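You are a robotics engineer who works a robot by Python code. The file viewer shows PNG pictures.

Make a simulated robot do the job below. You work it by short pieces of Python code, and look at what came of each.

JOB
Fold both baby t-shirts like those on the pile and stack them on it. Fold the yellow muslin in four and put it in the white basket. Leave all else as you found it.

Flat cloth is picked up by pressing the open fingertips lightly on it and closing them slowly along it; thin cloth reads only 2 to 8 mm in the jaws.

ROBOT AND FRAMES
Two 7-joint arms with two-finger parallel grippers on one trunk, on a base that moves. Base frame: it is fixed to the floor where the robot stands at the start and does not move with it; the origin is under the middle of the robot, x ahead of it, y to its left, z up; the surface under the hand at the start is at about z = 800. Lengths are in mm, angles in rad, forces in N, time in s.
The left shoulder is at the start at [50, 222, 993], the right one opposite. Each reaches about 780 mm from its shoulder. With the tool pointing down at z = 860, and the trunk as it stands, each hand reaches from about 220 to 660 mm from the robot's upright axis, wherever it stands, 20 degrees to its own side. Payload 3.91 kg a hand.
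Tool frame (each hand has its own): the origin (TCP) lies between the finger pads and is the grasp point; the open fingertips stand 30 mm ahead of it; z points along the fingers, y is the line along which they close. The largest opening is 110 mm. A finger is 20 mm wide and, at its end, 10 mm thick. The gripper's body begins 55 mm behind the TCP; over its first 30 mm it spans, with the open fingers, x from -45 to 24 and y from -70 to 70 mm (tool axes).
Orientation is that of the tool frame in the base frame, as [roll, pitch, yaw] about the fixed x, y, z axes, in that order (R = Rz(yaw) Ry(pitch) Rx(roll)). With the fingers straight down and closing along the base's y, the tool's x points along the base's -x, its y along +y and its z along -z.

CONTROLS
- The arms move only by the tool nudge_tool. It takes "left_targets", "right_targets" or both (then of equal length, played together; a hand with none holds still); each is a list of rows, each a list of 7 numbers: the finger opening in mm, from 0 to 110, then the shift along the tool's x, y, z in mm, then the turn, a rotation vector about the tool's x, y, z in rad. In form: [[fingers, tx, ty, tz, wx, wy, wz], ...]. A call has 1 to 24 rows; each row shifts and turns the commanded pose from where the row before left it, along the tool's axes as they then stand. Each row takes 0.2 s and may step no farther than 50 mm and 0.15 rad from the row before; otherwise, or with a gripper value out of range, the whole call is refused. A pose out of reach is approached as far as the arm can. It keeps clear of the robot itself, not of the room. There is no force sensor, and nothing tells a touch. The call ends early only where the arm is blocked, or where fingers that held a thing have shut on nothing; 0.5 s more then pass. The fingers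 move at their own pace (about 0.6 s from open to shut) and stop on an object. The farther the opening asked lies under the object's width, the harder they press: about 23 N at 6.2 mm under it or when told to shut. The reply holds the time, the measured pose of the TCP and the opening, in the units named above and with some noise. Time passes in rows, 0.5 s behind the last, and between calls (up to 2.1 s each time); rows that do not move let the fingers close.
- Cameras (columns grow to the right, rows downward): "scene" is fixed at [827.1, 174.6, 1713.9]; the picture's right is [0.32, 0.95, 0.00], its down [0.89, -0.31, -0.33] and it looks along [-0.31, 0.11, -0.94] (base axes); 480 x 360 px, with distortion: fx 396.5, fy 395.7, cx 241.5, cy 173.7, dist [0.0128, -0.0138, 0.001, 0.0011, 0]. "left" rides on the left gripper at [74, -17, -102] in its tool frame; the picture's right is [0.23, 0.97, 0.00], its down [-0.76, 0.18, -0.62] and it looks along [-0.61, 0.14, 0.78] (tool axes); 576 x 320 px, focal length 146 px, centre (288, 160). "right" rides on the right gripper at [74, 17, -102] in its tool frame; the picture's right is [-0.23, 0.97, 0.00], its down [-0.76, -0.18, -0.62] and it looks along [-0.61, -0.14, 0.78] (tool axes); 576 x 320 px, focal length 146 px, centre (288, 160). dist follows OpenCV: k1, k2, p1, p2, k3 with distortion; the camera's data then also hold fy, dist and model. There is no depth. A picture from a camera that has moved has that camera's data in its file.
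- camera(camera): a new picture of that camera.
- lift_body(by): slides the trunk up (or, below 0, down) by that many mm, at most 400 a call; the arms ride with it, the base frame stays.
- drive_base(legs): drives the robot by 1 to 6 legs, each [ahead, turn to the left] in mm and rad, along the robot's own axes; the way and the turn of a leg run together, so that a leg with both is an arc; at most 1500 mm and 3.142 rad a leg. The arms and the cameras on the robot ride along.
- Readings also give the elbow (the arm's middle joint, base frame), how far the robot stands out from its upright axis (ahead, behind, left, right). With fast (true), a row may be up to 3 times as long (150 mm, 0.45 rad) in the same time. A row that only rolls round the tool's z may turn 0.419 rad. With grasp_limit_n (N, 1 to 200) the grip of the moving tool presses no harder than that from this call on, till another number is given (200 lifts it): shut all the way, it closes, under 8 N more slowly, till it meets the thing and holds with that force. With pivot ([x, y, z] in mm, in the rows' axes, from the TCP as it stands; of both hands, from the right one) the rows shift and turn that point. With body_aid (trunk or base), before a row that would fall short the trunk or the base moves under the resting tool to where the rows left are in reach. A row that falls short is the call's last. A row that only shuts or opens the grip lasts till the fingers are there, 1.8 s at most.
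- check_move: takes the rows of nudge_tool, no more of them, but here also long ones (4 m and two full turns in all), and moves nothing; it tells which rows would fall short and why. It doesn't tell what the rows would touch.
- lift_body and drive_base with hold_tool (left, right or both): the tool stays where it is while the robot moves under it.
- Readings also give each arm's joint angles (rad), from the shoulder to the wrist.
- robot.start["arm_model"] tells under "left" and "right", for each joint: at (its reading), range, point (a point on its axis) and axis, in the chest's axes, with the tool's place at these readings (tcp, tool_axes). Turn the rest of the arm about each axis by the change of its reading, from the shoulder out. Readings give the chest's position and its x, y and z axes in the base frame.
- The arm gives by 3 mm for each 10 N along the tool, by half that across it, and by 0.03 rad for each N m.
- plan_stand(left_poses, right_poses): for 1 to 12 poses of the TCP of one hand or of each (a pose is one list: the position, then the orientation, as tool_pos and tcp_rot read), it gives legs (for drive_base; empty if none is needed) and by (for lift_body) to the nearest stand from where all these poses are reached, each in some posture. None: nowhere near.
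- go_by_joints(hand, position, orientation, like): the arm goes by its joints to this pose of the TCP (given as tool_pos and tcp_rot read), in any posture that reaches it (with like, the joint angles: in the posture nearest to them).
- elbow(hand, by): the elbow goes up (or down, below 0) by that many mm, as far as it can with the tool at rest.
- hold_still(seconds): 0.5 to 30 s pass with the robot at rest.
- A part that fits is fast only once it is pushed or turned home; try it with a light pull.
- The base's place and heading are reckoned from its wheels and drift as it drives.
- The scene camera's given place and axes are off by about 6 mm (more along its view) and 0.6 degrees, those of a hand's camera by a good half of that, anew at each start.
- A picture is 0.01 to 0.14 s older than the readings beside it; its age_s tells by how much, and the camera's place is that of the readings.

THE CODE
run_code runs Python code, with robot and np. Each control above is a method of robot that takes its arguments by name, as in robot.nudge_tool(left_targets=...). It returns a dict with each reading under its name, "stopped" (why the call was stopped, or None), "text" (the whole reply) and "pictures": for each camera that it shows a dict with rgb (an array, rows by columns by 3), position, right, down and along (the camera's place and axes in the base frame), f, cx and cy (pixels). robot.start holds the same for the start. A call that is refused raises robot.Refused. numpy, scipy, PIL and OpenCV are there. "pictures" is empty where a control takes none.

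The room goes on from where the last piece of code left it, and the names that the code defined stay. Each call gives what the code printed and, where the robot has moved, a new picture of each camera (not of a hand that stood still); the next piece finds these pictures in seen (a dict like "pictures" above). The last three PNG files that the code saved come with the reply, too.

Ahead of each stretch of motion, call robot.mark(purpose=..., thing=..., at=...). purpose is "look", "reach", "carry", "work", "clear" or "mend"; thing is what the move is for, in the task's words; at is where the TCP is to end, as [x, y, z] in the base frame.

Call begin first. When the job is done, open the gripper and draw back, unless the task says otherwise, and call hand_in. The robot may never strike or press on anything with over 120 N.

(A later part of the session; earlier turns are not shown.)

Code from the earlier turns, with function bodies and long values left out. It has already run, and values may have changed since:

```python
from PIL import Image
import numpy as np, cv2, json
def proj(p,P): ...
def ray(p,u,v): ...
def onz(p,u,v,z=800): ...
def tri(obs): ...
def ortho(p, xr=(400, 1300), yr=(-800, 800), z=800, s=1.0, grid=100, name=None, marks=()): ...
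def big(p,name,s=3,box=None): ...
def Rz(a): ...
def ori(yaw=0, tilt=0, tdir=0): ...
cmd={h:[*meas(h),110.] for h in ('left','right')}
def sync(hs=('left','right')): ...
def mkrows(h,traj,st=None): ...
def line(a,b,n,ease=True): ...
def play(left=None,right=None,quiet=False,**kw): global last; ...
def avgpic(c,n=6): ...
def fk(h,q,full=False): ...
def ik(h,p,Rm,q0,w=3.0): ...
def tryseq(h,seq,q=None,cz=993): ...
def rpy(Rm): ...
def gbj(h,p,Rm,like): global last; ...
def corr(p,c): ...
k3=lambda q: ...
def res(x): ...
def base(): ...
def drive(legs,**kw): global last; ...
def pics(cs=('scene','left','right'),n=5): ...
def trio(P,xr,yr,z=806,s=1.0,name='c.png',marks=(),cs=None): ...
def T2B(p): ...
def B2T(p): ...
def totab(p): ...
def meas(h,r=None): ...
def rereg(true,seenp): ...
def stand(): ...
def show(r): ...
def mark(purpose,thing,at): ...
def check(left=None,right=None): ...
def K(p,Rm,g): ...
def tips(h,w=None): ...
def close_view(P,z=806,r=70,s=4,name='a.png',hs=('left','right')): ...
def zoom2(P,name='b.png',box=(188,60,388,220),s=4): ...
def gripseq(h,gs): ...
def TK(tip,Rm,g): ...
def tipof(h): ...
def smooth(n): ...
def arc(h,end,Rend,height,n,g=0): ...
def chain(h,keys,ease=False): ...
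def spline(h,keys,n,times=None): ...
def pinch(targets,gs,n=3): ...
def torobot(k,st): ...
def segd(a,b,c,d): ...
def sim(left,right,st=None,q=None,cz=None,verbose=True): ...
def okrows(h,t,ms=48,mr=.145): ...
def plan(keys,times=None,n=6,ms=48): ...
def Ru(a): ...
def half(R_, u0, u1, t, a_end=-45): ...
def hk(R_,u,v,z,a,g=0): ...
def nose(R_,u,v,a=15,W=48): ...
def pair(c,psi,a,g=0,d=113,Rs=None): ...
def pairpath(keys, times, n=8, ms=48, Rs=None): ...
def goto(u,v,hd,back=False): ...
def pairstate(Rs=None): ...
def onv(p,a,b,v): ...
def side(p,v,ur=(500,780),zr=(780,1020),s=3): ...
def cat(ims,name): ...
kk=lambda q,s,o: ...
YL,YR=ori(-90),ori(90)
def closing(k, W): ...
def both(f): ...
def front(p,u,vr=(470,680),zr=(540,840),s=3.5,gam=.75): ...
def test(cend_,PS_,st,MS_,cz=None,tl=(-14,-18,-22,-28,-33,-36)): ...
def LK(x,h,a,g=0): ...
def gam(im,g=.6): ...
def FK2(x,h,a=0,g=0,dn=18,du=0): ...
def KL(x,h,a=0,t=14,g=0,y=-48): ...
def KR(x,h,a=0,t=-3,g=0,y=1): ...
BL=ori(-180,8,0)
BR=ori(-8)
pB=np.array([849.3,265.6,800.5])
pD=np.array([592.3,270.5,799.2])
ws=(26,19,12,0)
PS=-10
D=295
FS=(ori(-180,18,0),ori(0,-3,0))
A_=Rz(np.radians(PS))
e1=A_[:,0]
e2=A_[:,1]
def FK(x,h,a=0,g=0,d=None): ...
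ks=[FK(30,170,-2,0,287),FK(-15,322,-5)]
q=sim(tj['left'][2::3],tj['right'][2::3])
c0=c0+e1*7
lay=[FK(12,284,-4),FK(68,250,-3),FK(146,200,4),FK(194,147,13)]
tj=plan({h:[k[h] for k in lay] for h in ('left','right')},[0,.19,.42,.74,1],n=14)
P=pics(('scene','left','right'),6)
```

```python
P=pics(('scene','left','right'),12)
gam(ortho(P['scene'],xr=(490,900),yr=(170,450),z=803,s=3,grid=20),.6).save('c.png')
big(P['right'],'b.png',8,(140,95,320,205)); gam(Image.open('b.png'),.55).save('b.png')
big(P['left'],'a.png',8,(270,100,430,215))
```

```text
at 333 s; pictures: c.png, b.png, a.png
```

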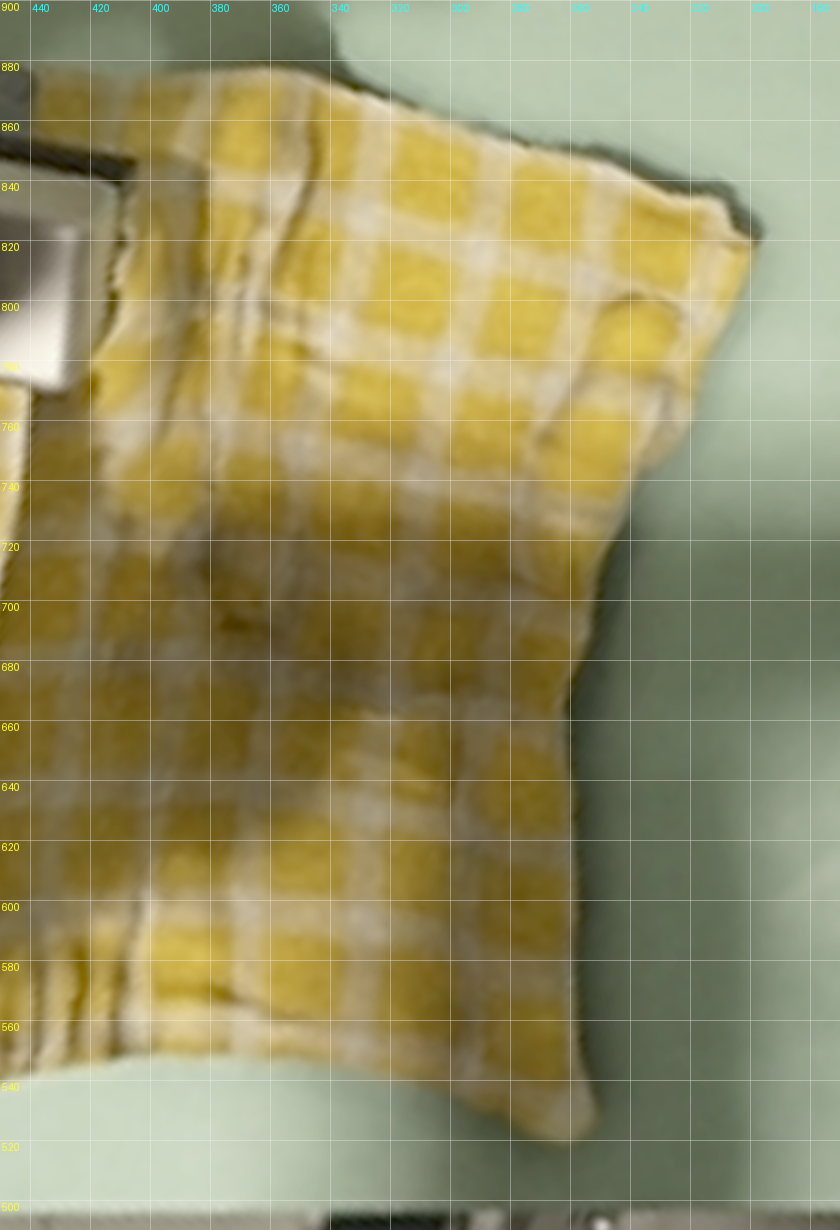

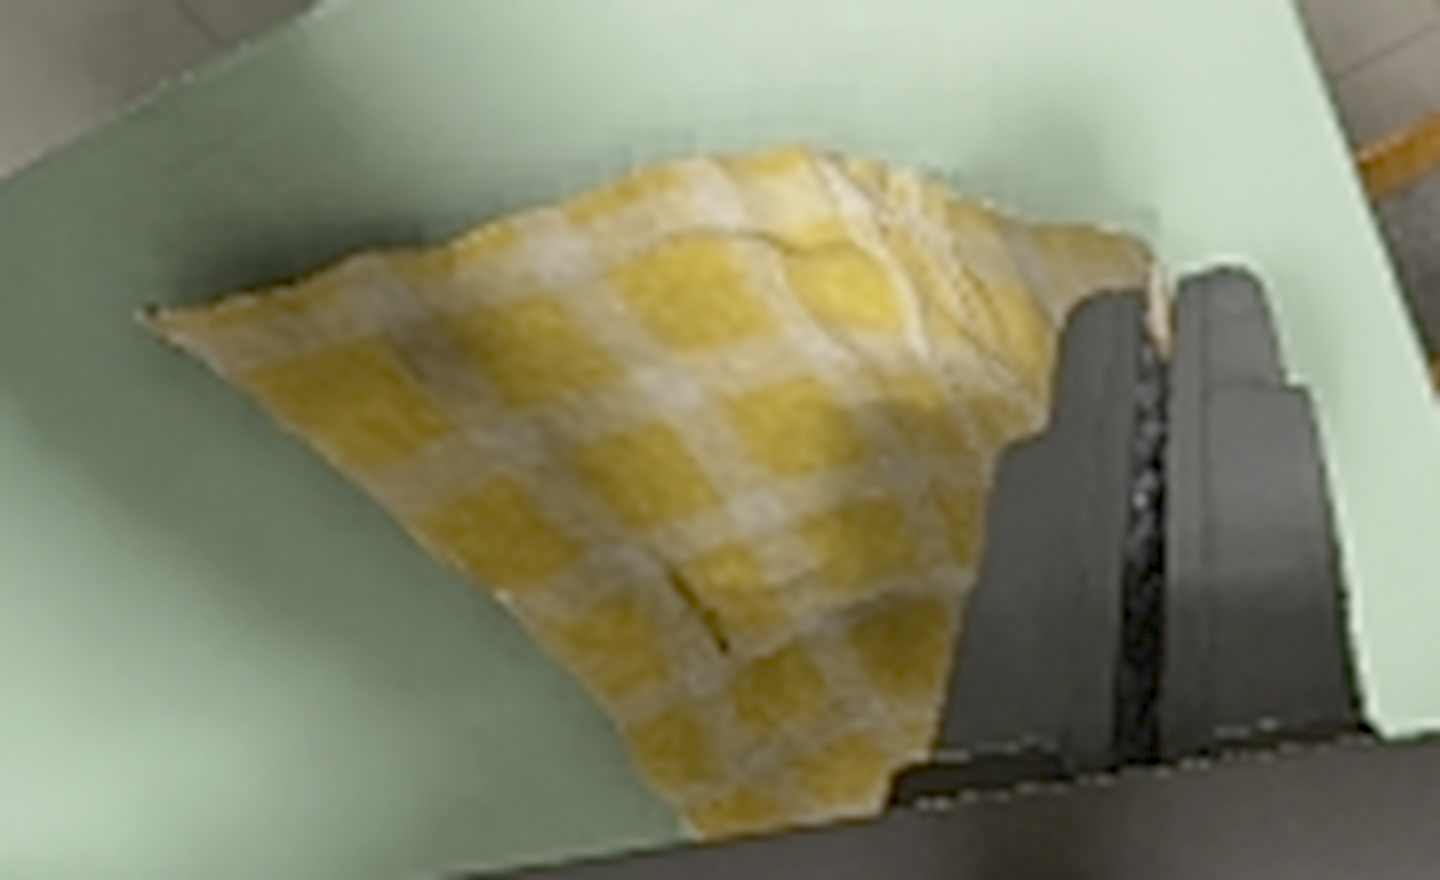

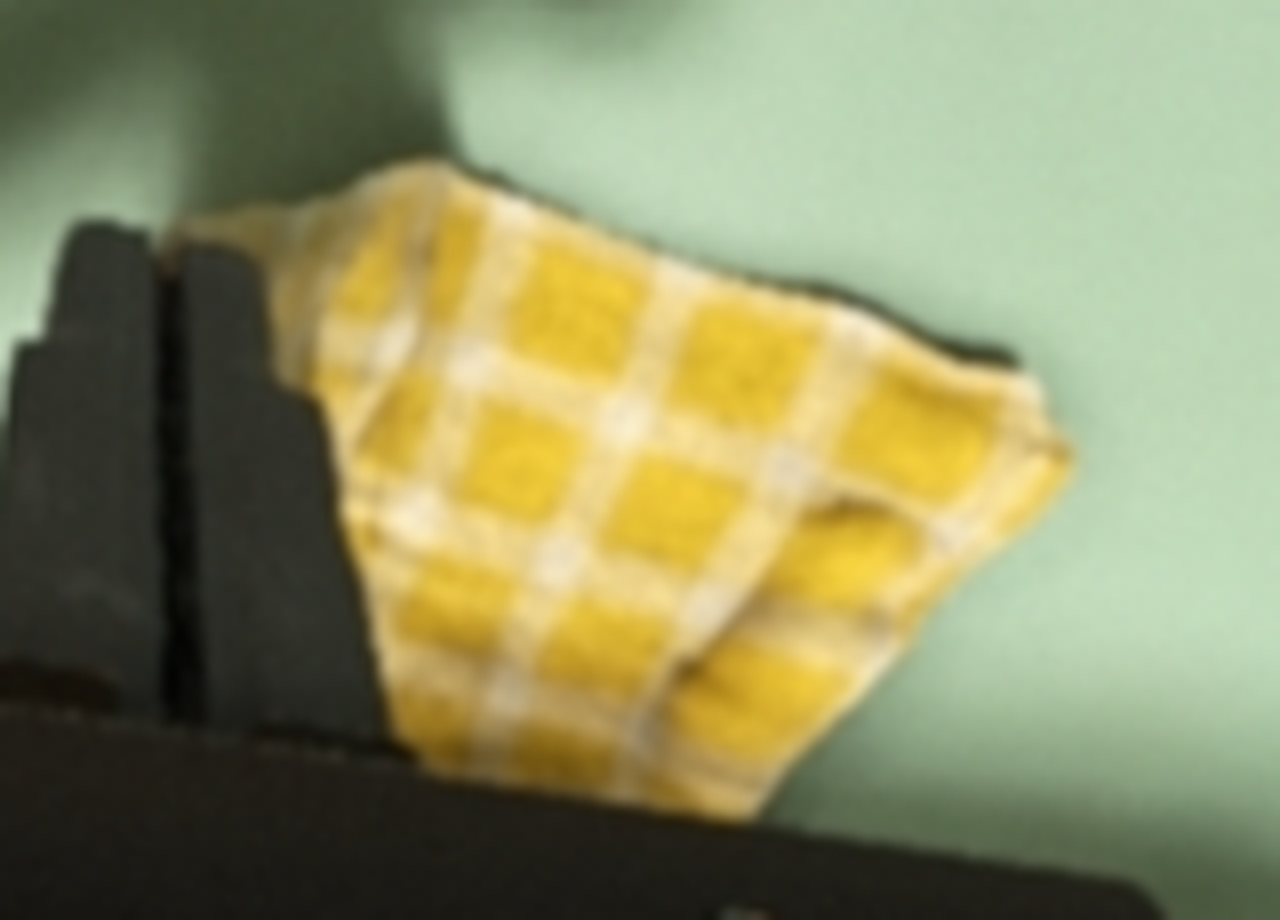

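```python
k=FK(204,184,14,0,297)
tj=plan({h:[k[h]] for h in k},[0,1],n=5)
if check(tj['left'],tj['right']): play(**tj)
P=pics(('scene','left','right'),8)
trio(P,(480,900),(170,480),z=803,s=1.65,name='c.png'); gam(Image.open('c.png'),.65).save('c.png')
```

```text
check: every row is in reach
t 334.8 stopped None
left [ 855.3  393.7 1013.3] err [ 1.1 -1.   0.6] 0.007 grip 1.8 q [1.82, 0.49, -1.84, 1.31, 1.43, -1.44, -2.33]
right [ 573.4  444.3 1014.6] err [1.1 0.3 0.5] 0.007 grip 2.4 q [2.05, -0.25, -1.83, 1.48, 2.16, -1.04, 1.52]
chest z 1147.4 stand [232.2   317.945  -0.216]
at 335 s; pictures: scene, right, left, c.png
```

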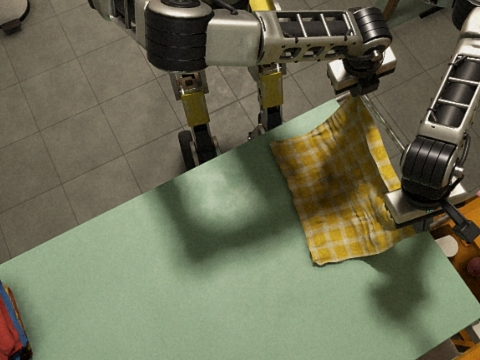

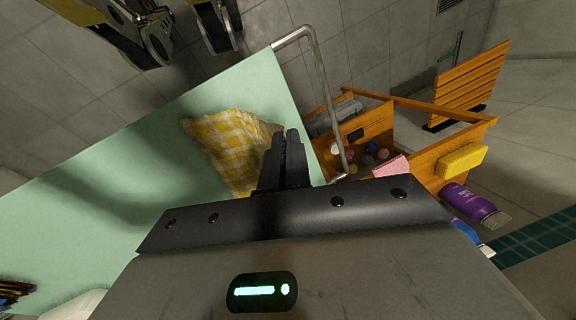

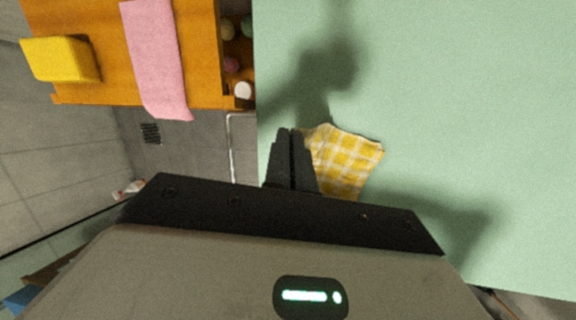

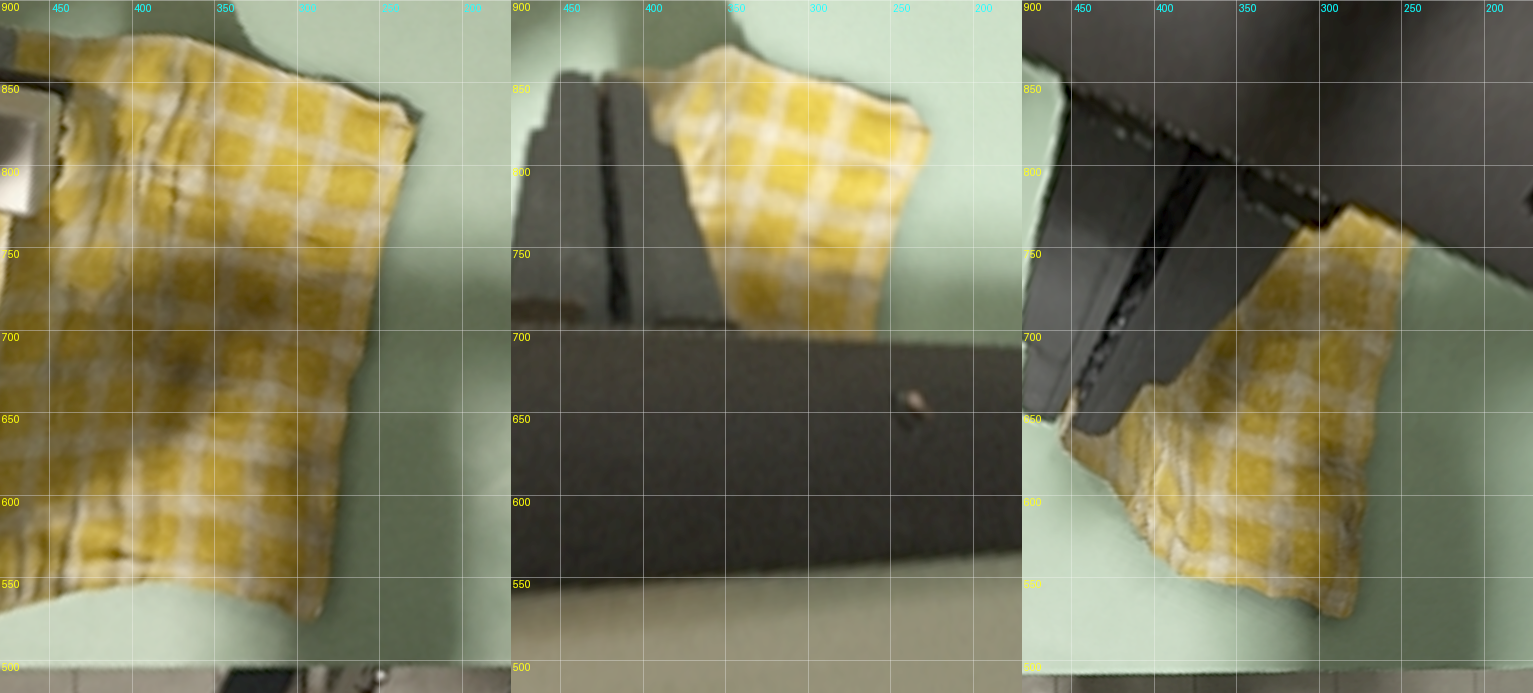

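```python
c0=np.array([680.,256,0]); D=298
lay=[FK(150,150,11),FK(104,105,8),FK(65,57,5),FK(45,20,3)]
mark('work','yellow muslin',lay[-1]['left'][0])
tj=plan({h:[k[h] for k in lay] for h in ('left','right')},[0,.2,.48,.76,1],n=13)
if check(tj['left'],tj['right']): play(**tj)
P=pics(('scene','left','right'),8)
trio(P,(480,900),(190,480),z=804,s=1.75,name='c.png'); gam(Image.open('c.png'),.65).save('c.png')
big(P['scene'],'a.png',6,(240,90,430,290)); gam(Image.open('a.png'),.7).save('a.png')
```

```text
check: every row is in reach
t 338.2 stopped None
left [826.1 272.9 850.8] err [ 1.  -1.7  1.3] 0.002 grip 1.8 q [1.49, 0.22, -1.86, 1.12, 1.32, -1.13, -2.1]
right [543.7 323.9 851.3] err [ 1.3 -0.5  0.4] 0.004 grip 2.4 q [1.87, -0.15, -2.19, 1.78, 1.84, -0.82, 1.67]
chest z 1147.3 stand [232.2   317.945  -0.216]
at 338 s; pictures: scene, right, left, c.png, a.png
```

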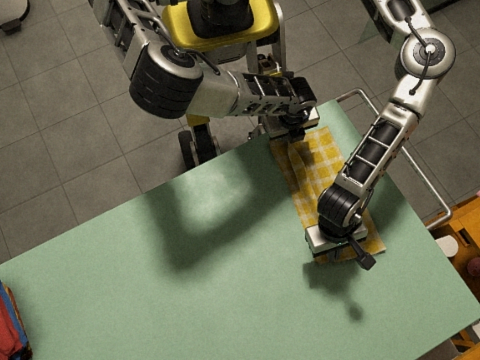

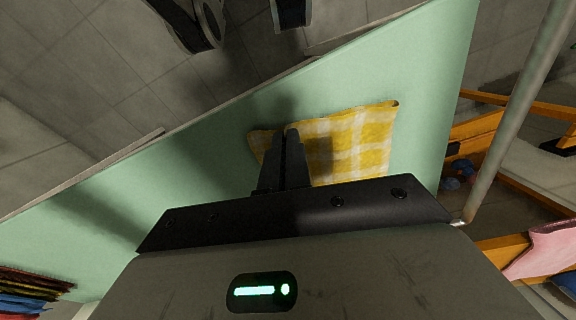

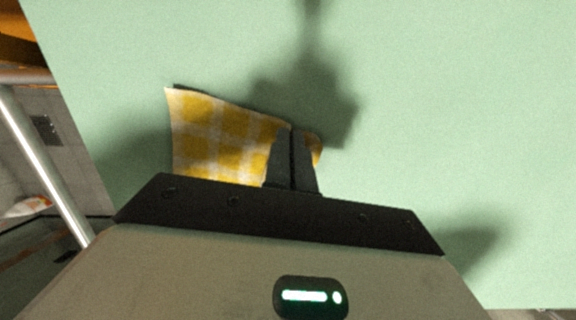

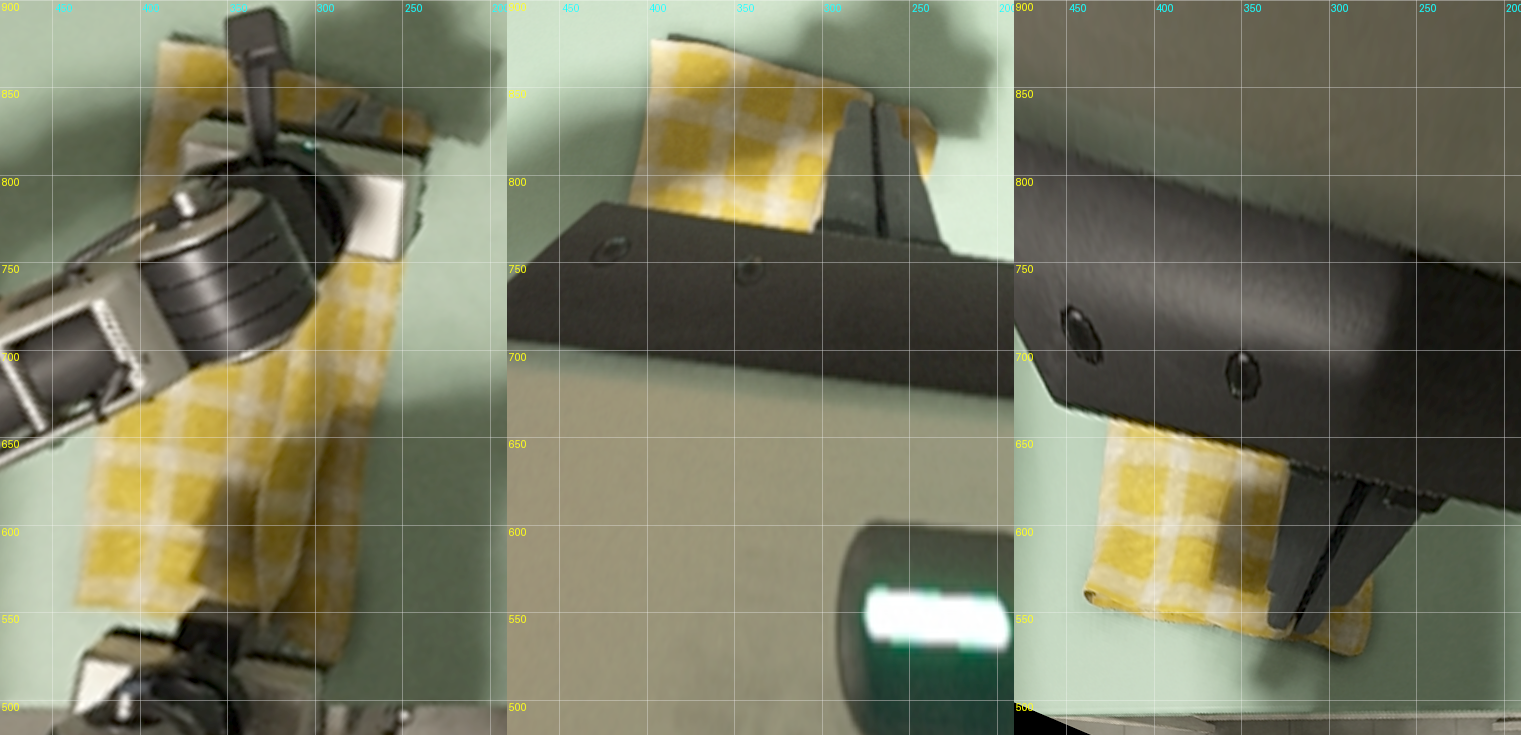

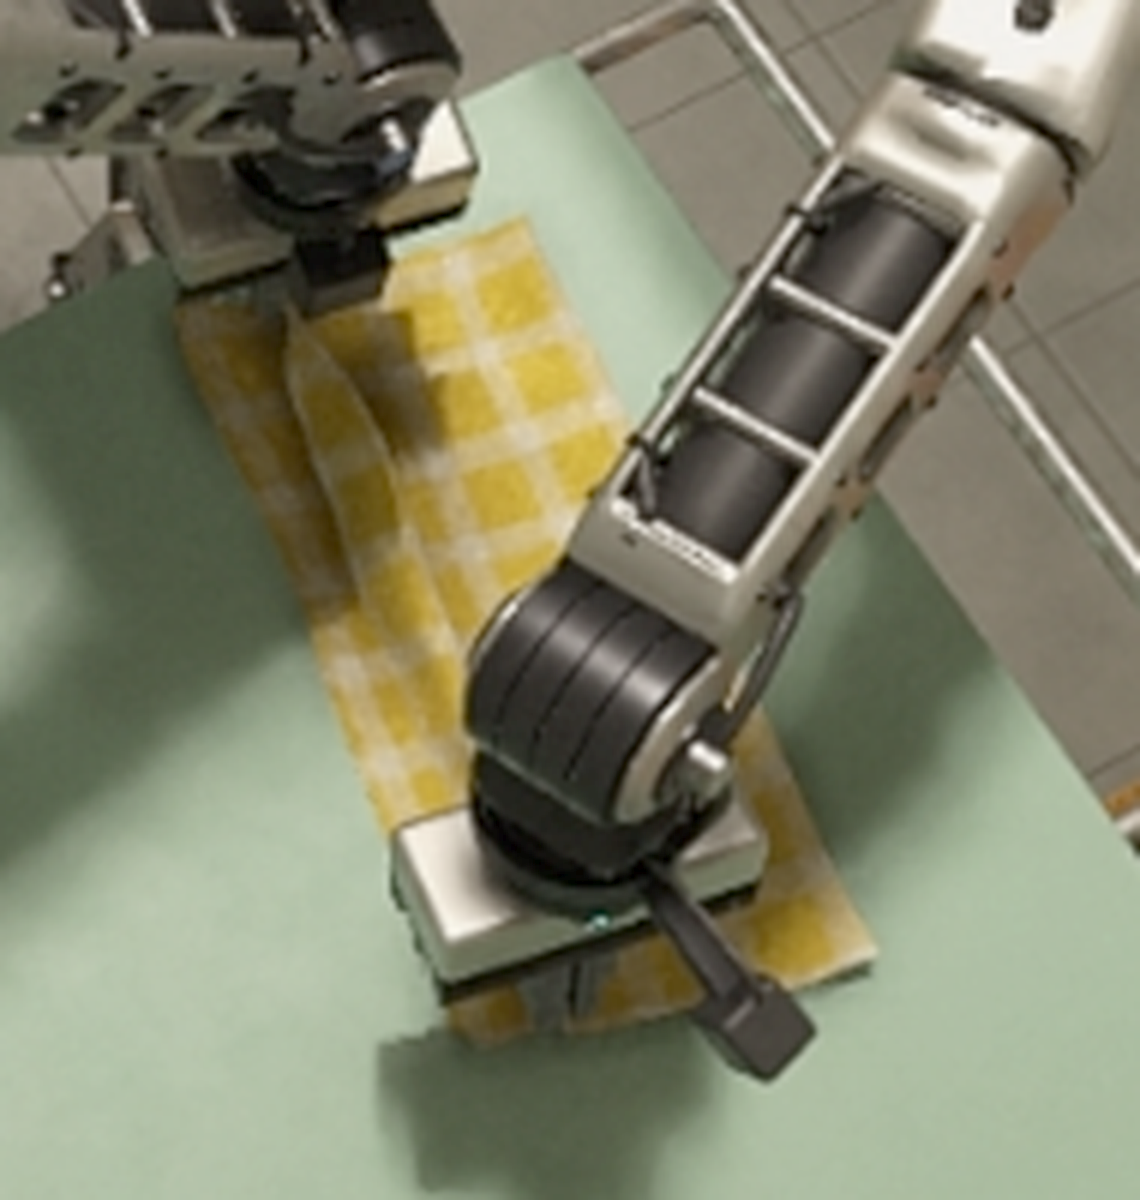

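```python
QL=A_@Ru(-2)@YL; QR=A_@Ru(4)@YR
mid0=c0.copy()
mark('reach','yellow muslin',mid0+e2*150+[0,0,905])
a=FK(43,20,3,22); b=FK(38,21,2,38); c=FK(36,34,2,38)
L=[a['left'],b['left'],c['left']]; Rr=[a['right'],b['right'],c['right']]
sv={h:list(cmd[h]) for h in cmd}; cmd['left']=list(L[-1]); cmd['right']=list(Rr[-1])
tj=plan({'left':[TK(c0+e1*130+e2*70+[0,0,880],A_@ori(-160,13,0),38),TK(c0+e1*50+e2*150+[0,0,888],A_@ori(-108,4,0),38),TK(c0+e1*4+e2*155+[0,0,878],QL,38)],
         'right':[TK(c0-e1*135+e2*20+[0,0,878],A_@ori(18),38),TK(c0-e1*55-e2*5+[0,0,885],A_@ori(72),38),TK(c0+e2*4+[0,0,872],QR,38)]},[0,.25,.68,1],n=14)
for h in cmd: cmd[h]=sv[h]
L+=tj['left']; Rr+=tj['right']; print(len(L)); sim(L[::3],Rr[::3])
if check(L,Rr): play(left=L,right=Rr)
P=pics(('scene','left','right'),8)
trio(P,(490,910),(190,470),z=804,s=1.85,name='c.png'); gam(Image.open('c.png'),.65).save('c.png')
big(P['right'],'b.png',5,(150,30,470,190)); gam(Image.open('b.png'),.6).save('b.png')
```

```text
24
0  l e0.0/0.000 q[1.49, 0.23, -1.86, 1.12, 1.32, -1.13, -2.1] r e0.0/0.000 q[1.85, -0.14, -2.18, 1.78, 1.82, -0.84, 1.67] d 169
1  l e0.0/0.000 q[1.52, 0.24, -1.84, 1.15, 1.35, -1.15, -2.08] r e0.0/0.000 q[1.9, -0.11, -2.15, 1.81, 1.86, -0.88, 1.64] d 172
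2  l e0.0/0.000 q[1.56, 0.31, -1.8, 1.21, 1.4, -1.21, -1.96] r e0.0/0.000 q[1.94, -0.07, -2.11, 1.84, 1.87, -0.94, 1.5] d 184
3  l e0.0/0.000 q[1.59, 0.4, -1.77, 1.29, 1.45, -1.26, -1.75] r e0.0/0.000 q[1.96, -0.03, -2.08, 1.85, 1.86, -0.99, 1.26] d 197
4  l e0.0/0.000 q[1.61, 0.55, -1.77, 1.46, 1.49, -1.33, -1.36] r e0.0/0.000 q[1.92, 0.05, -2.06, 1.79, 1.85, -1.06, 0.75] d 193
5  l e0.0/0.000 q[1.62, 0.69, -1.77, 1.61, 1.53, -1.36, -0.97] r e0.0/0.000 q[1.86, 0.09, -2.03, 1.66, 1.85, -1.13, 0.19] d 180
6  l e0.0/0.000 q[1.61, 0.75, -1.77, 1.7, 1.56, -1.37, -0.76] r e0.0/0.000 q[1.81, 0.09, -2.01, 1.54, 1.85, -1.14, -0.1] d 170
7  l e0.0/0.000 q[1.61, 0.79, -1.77, 1.75, 1.57, -1.37, -0.62] r e0.0/0.000 q[1.76, 0.08, -2.0, 1.44, 1.85, -1.14, -0.3] d 163
check: every row is in reach
t 343.4 stopped None
left [712.1 408.4 909. ] err [ 1.1 -0.6  1. ] 0.008 grip 37.8 q [1.62, 0.79, -1.79, 1.77, 1.58, -1.35, -0.56]
right [681.7 257.8 902.5] err [ 1.4 -0.1  0.6] 0.005 grip 38.1 q [1.74, 0.08, -2.0, 1.41, 1.85, -1.14, -0.37]
chest z 1147.0 stand [232.2   317.945  -0.216]
at 343 s; pictures: scene, right, left, c.png, b.png
```

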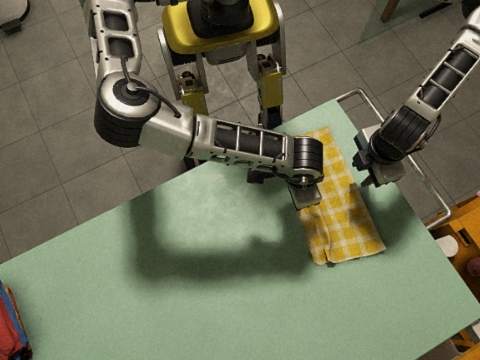

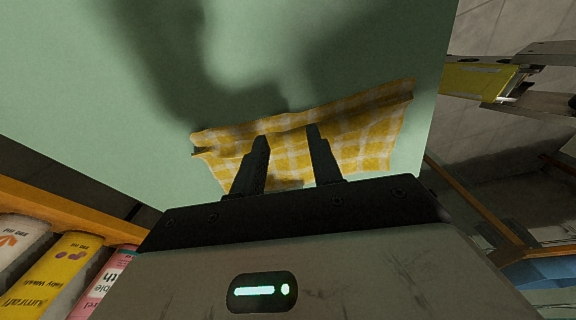

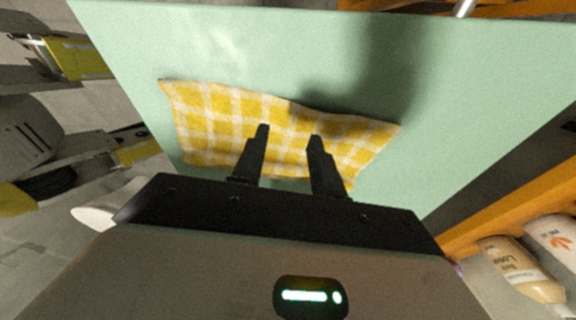

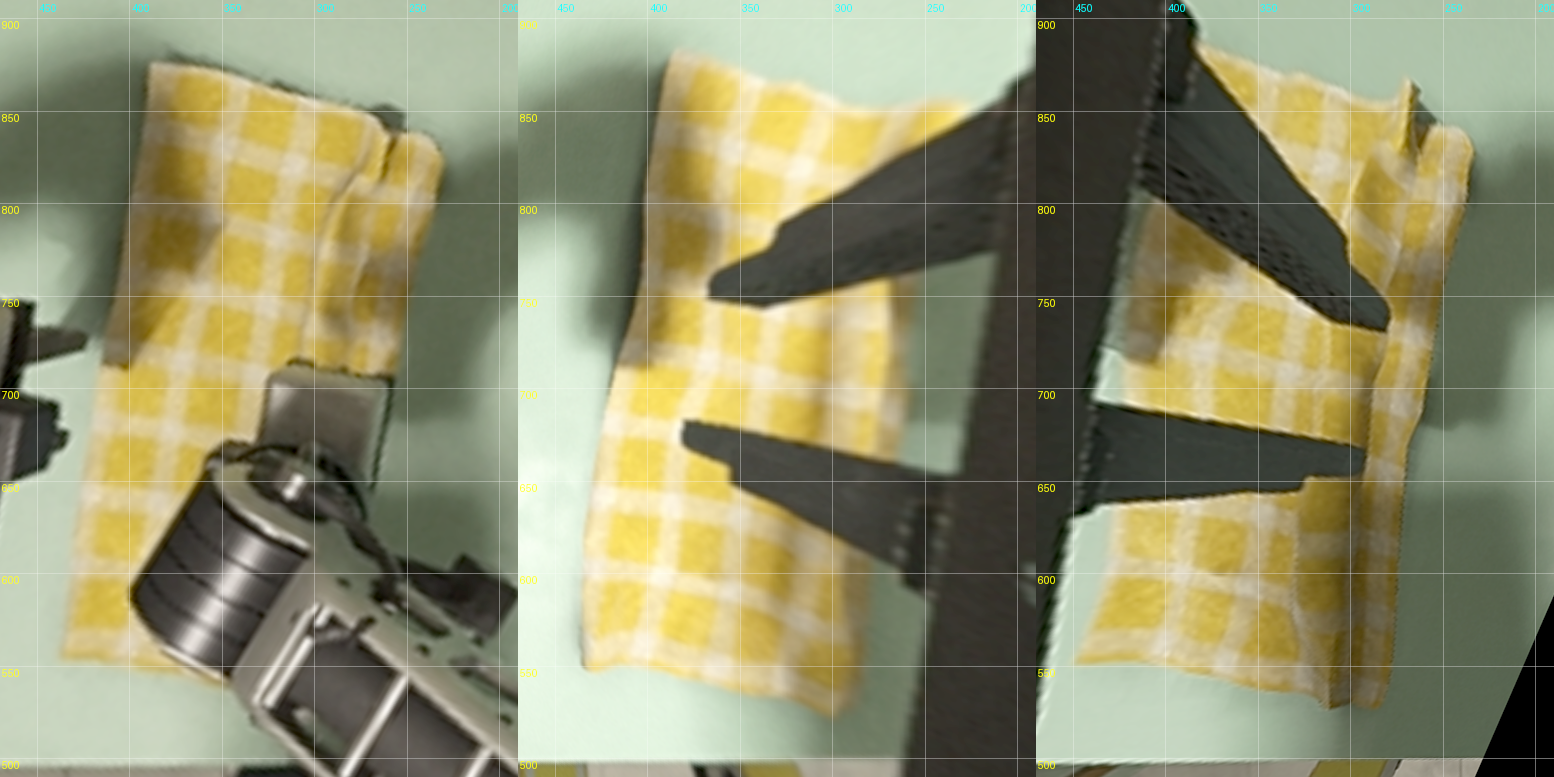

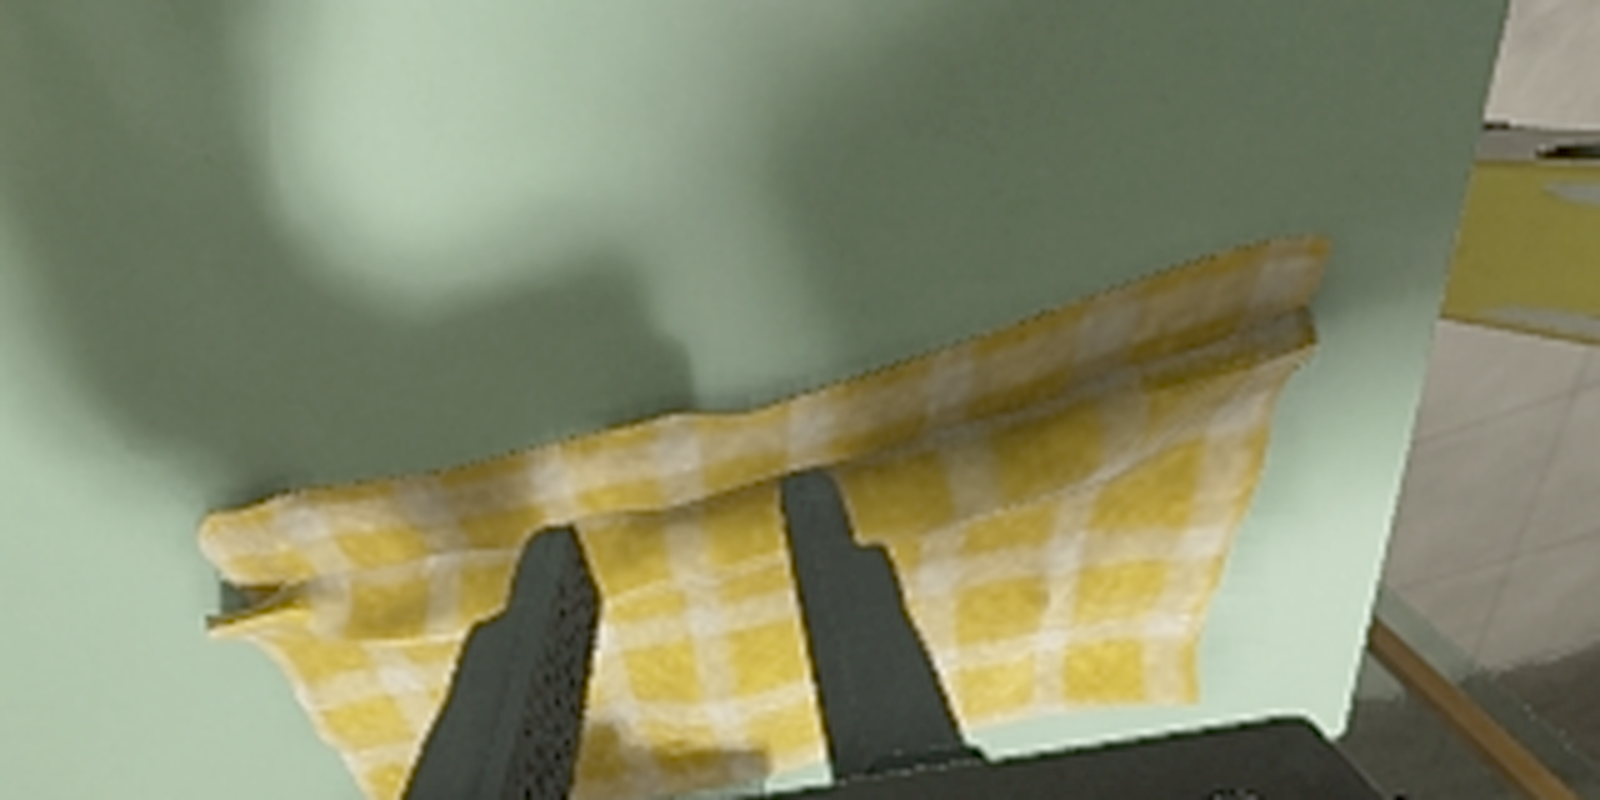

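```python
P=pics(('scene','left','right'),12)
gam(ortho(P['right'],xr=(505,875),yr=(215,345),z=803,s=4,grid=20),.6).rotate(90,expand=True).save('a.png')
big(P['right'],'b.png',14,(175,115,255,175)); a=gam(Image.open('b.png'),.6)
big(P['right'],'b.png',14,(355,65,430,125)); b=gam(Image.open('b.png'),.6)
cat([a.resize((a.width*2//3,a.height*2//3)),b.resize((b.width*2//3,b.height*2//3))],'b.png')
gam(ortho(P['left'],xr=(530,900),yr=(340,460),z=806,s=4,grid=20),.9).rotate(90,expand=True).save('c.png')
print(P['right']['position'],P['left']['position'])
```

```text
[650.15395078 182.70938042 996.42177075] [ 709.08239118  484.57951254 1003.03781889]
at 343 s; pictures: a.png, b.png, c.png
```

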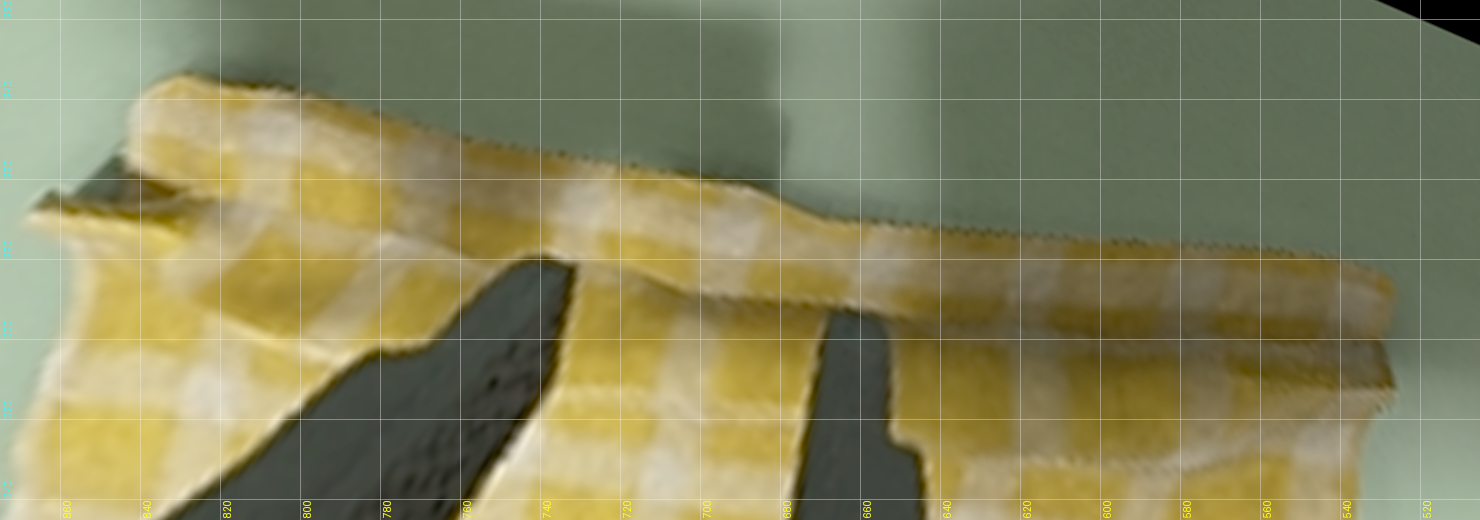

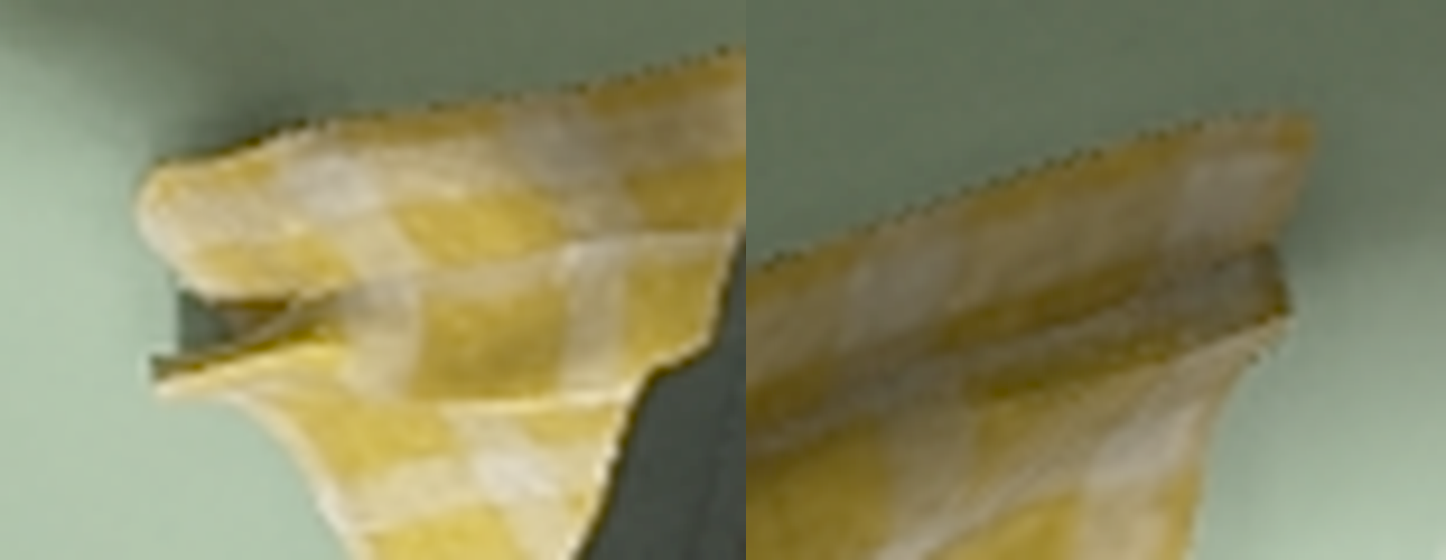

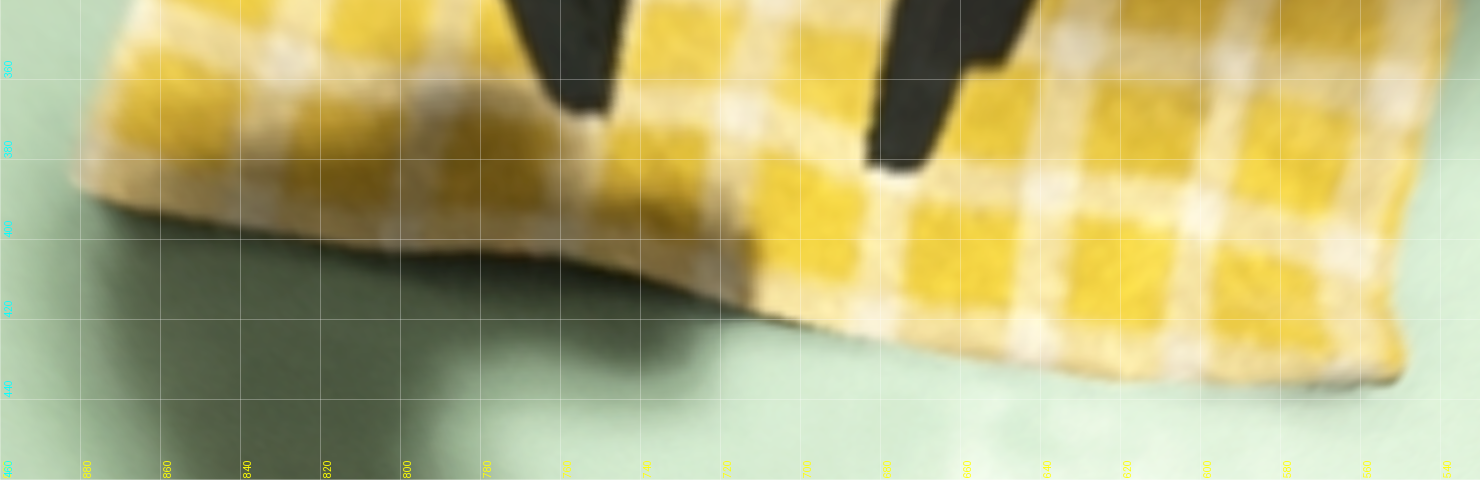

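```python
PS=-12; A_=Rz(np.radians(PS)); e1=A_[:,0]; e2=A_[:,1]
QL=A_@Ru(-2)@YL; QR=A_@Ru(6)@YR
pL=np.array([714.8,404.5,0]); pR=np.array([689.0,283.3,0])
tj=plan({'left':[TK(pL+[0,0,825],QL,37),TK(pL+[0,0,800.2],QL,37)],'right':[TK(pR+[0,-2,825],QR,37),TK(pR+[0,0,799.8],QR,37)]},[0,.6,1],n=6)
if check(tj['left'],tj['right']): play(**tj)
P=pics(('left','right'),8)
a=gam(ortho(P['left'],xr=(660,780),yr=(360,450),z=803,s=7,grid=10,marks=tips('left')),.7)
b=gam(ortho(P['right'],xr=(630,750),yr=(240,330),z=802,s=7,grid=10,marks=tips('right')),.55)
cat([a,b],'a.png')
```

```text
check: every row is in reach
t 345.5 stopped None
left [715.9 404.7 831.4] err [ 0.9 -0.9  1.2] 0.006 grip 36.8 q [1.46, 0.73, -1.83, 1.67, 1.47, -1.21, -0.61]
right [690.8 279.9 832.1] err [ 2.5 -0.3  2.5] 0.005 grip 38.1 q [1.59, -0.01, -2.05, 1.26, 1.79, -1.02, -0.36]
chest z 1146.8 stand [232.2   317.945  -0.216]
at 345 s; pictures: scene, right, left, a.png
```

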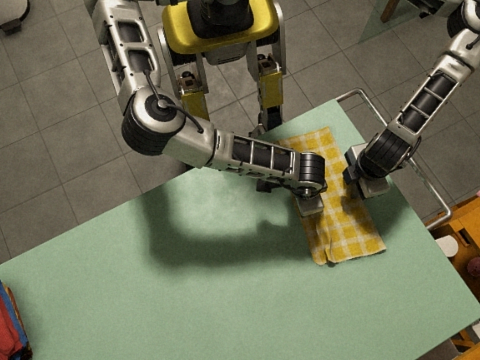

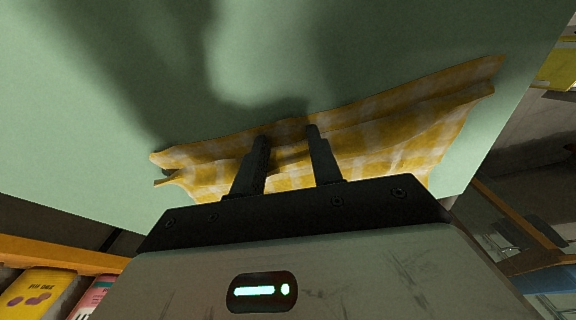

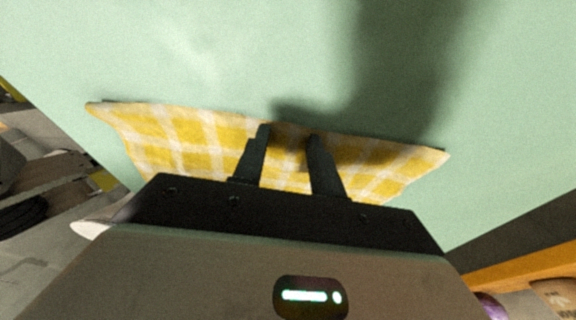

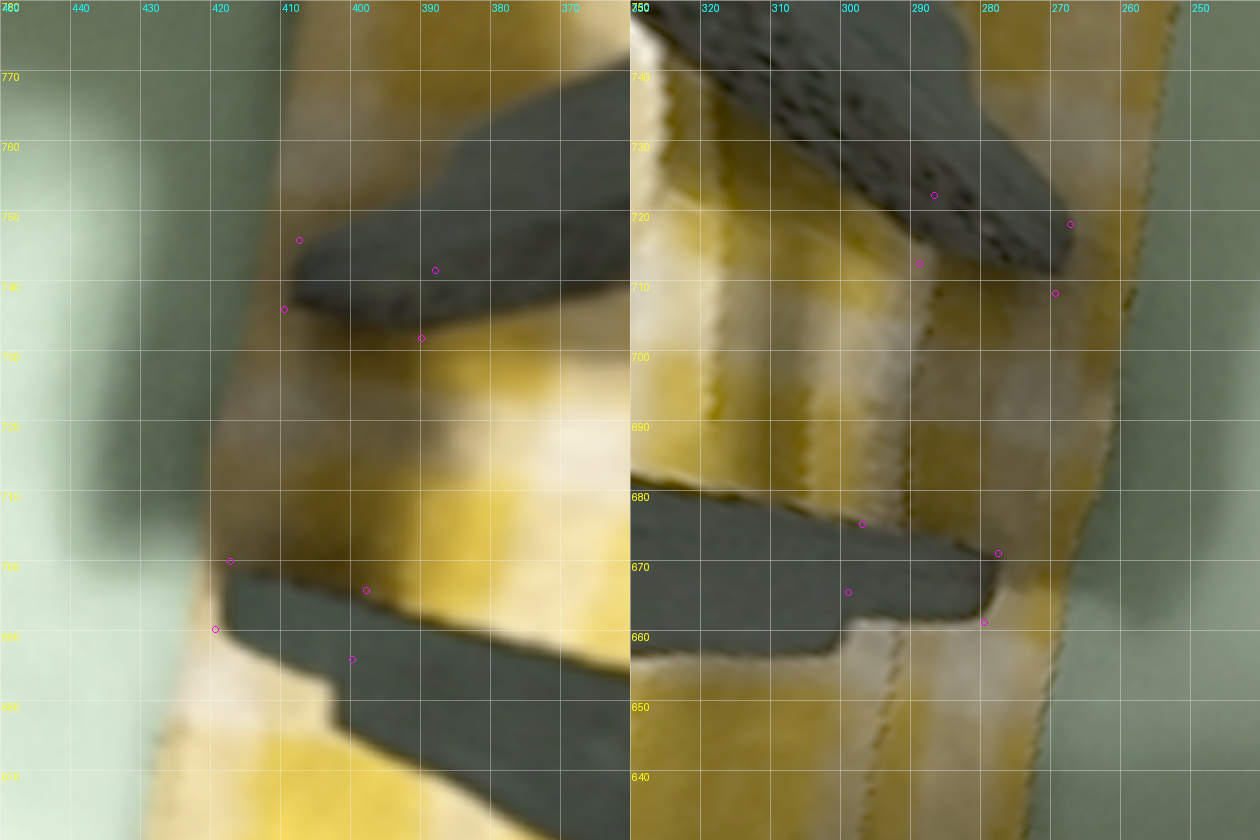

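```python
ws=(37,29,21,13,0)
play(left=[TK(pL+[0,0,799.3],QL,w) for w in ws],right=[TK(pR+[0,0,799.2],QR,w) for w in ws])
P=pics(('scene','left','right'),6)
zoom2(P,'b.png',box=(138,60,438,200),s=3); gam(Image.open('b.png'),.65).save('b.png')
trio(P,(490,910),(190,470),z=804,s=1.85,name='c.png'); gam(Image.open('c.png'),.65).save('c.png')
```

```text
t 352.1 stopped None
left [715.3 404.7 831.5] err [ 0.3 -0.8  2.2] 0.006 grip 2.1 q [1.46, 0.73, -1.83, 1.67, 1.47, -1.21, -0.61]
right [690.6 280.4 832.1] err [2.2 0.1 3.1] 0.009 grip 3.5 q [1.59, -0.01, -2.05, 1.26, 1.78, -1.02, -0.36]
chest z 1146.7 stand [232.2   317.945  -0.216]
at 352 s; pictures: scene, right, left, b.png, c.png
```

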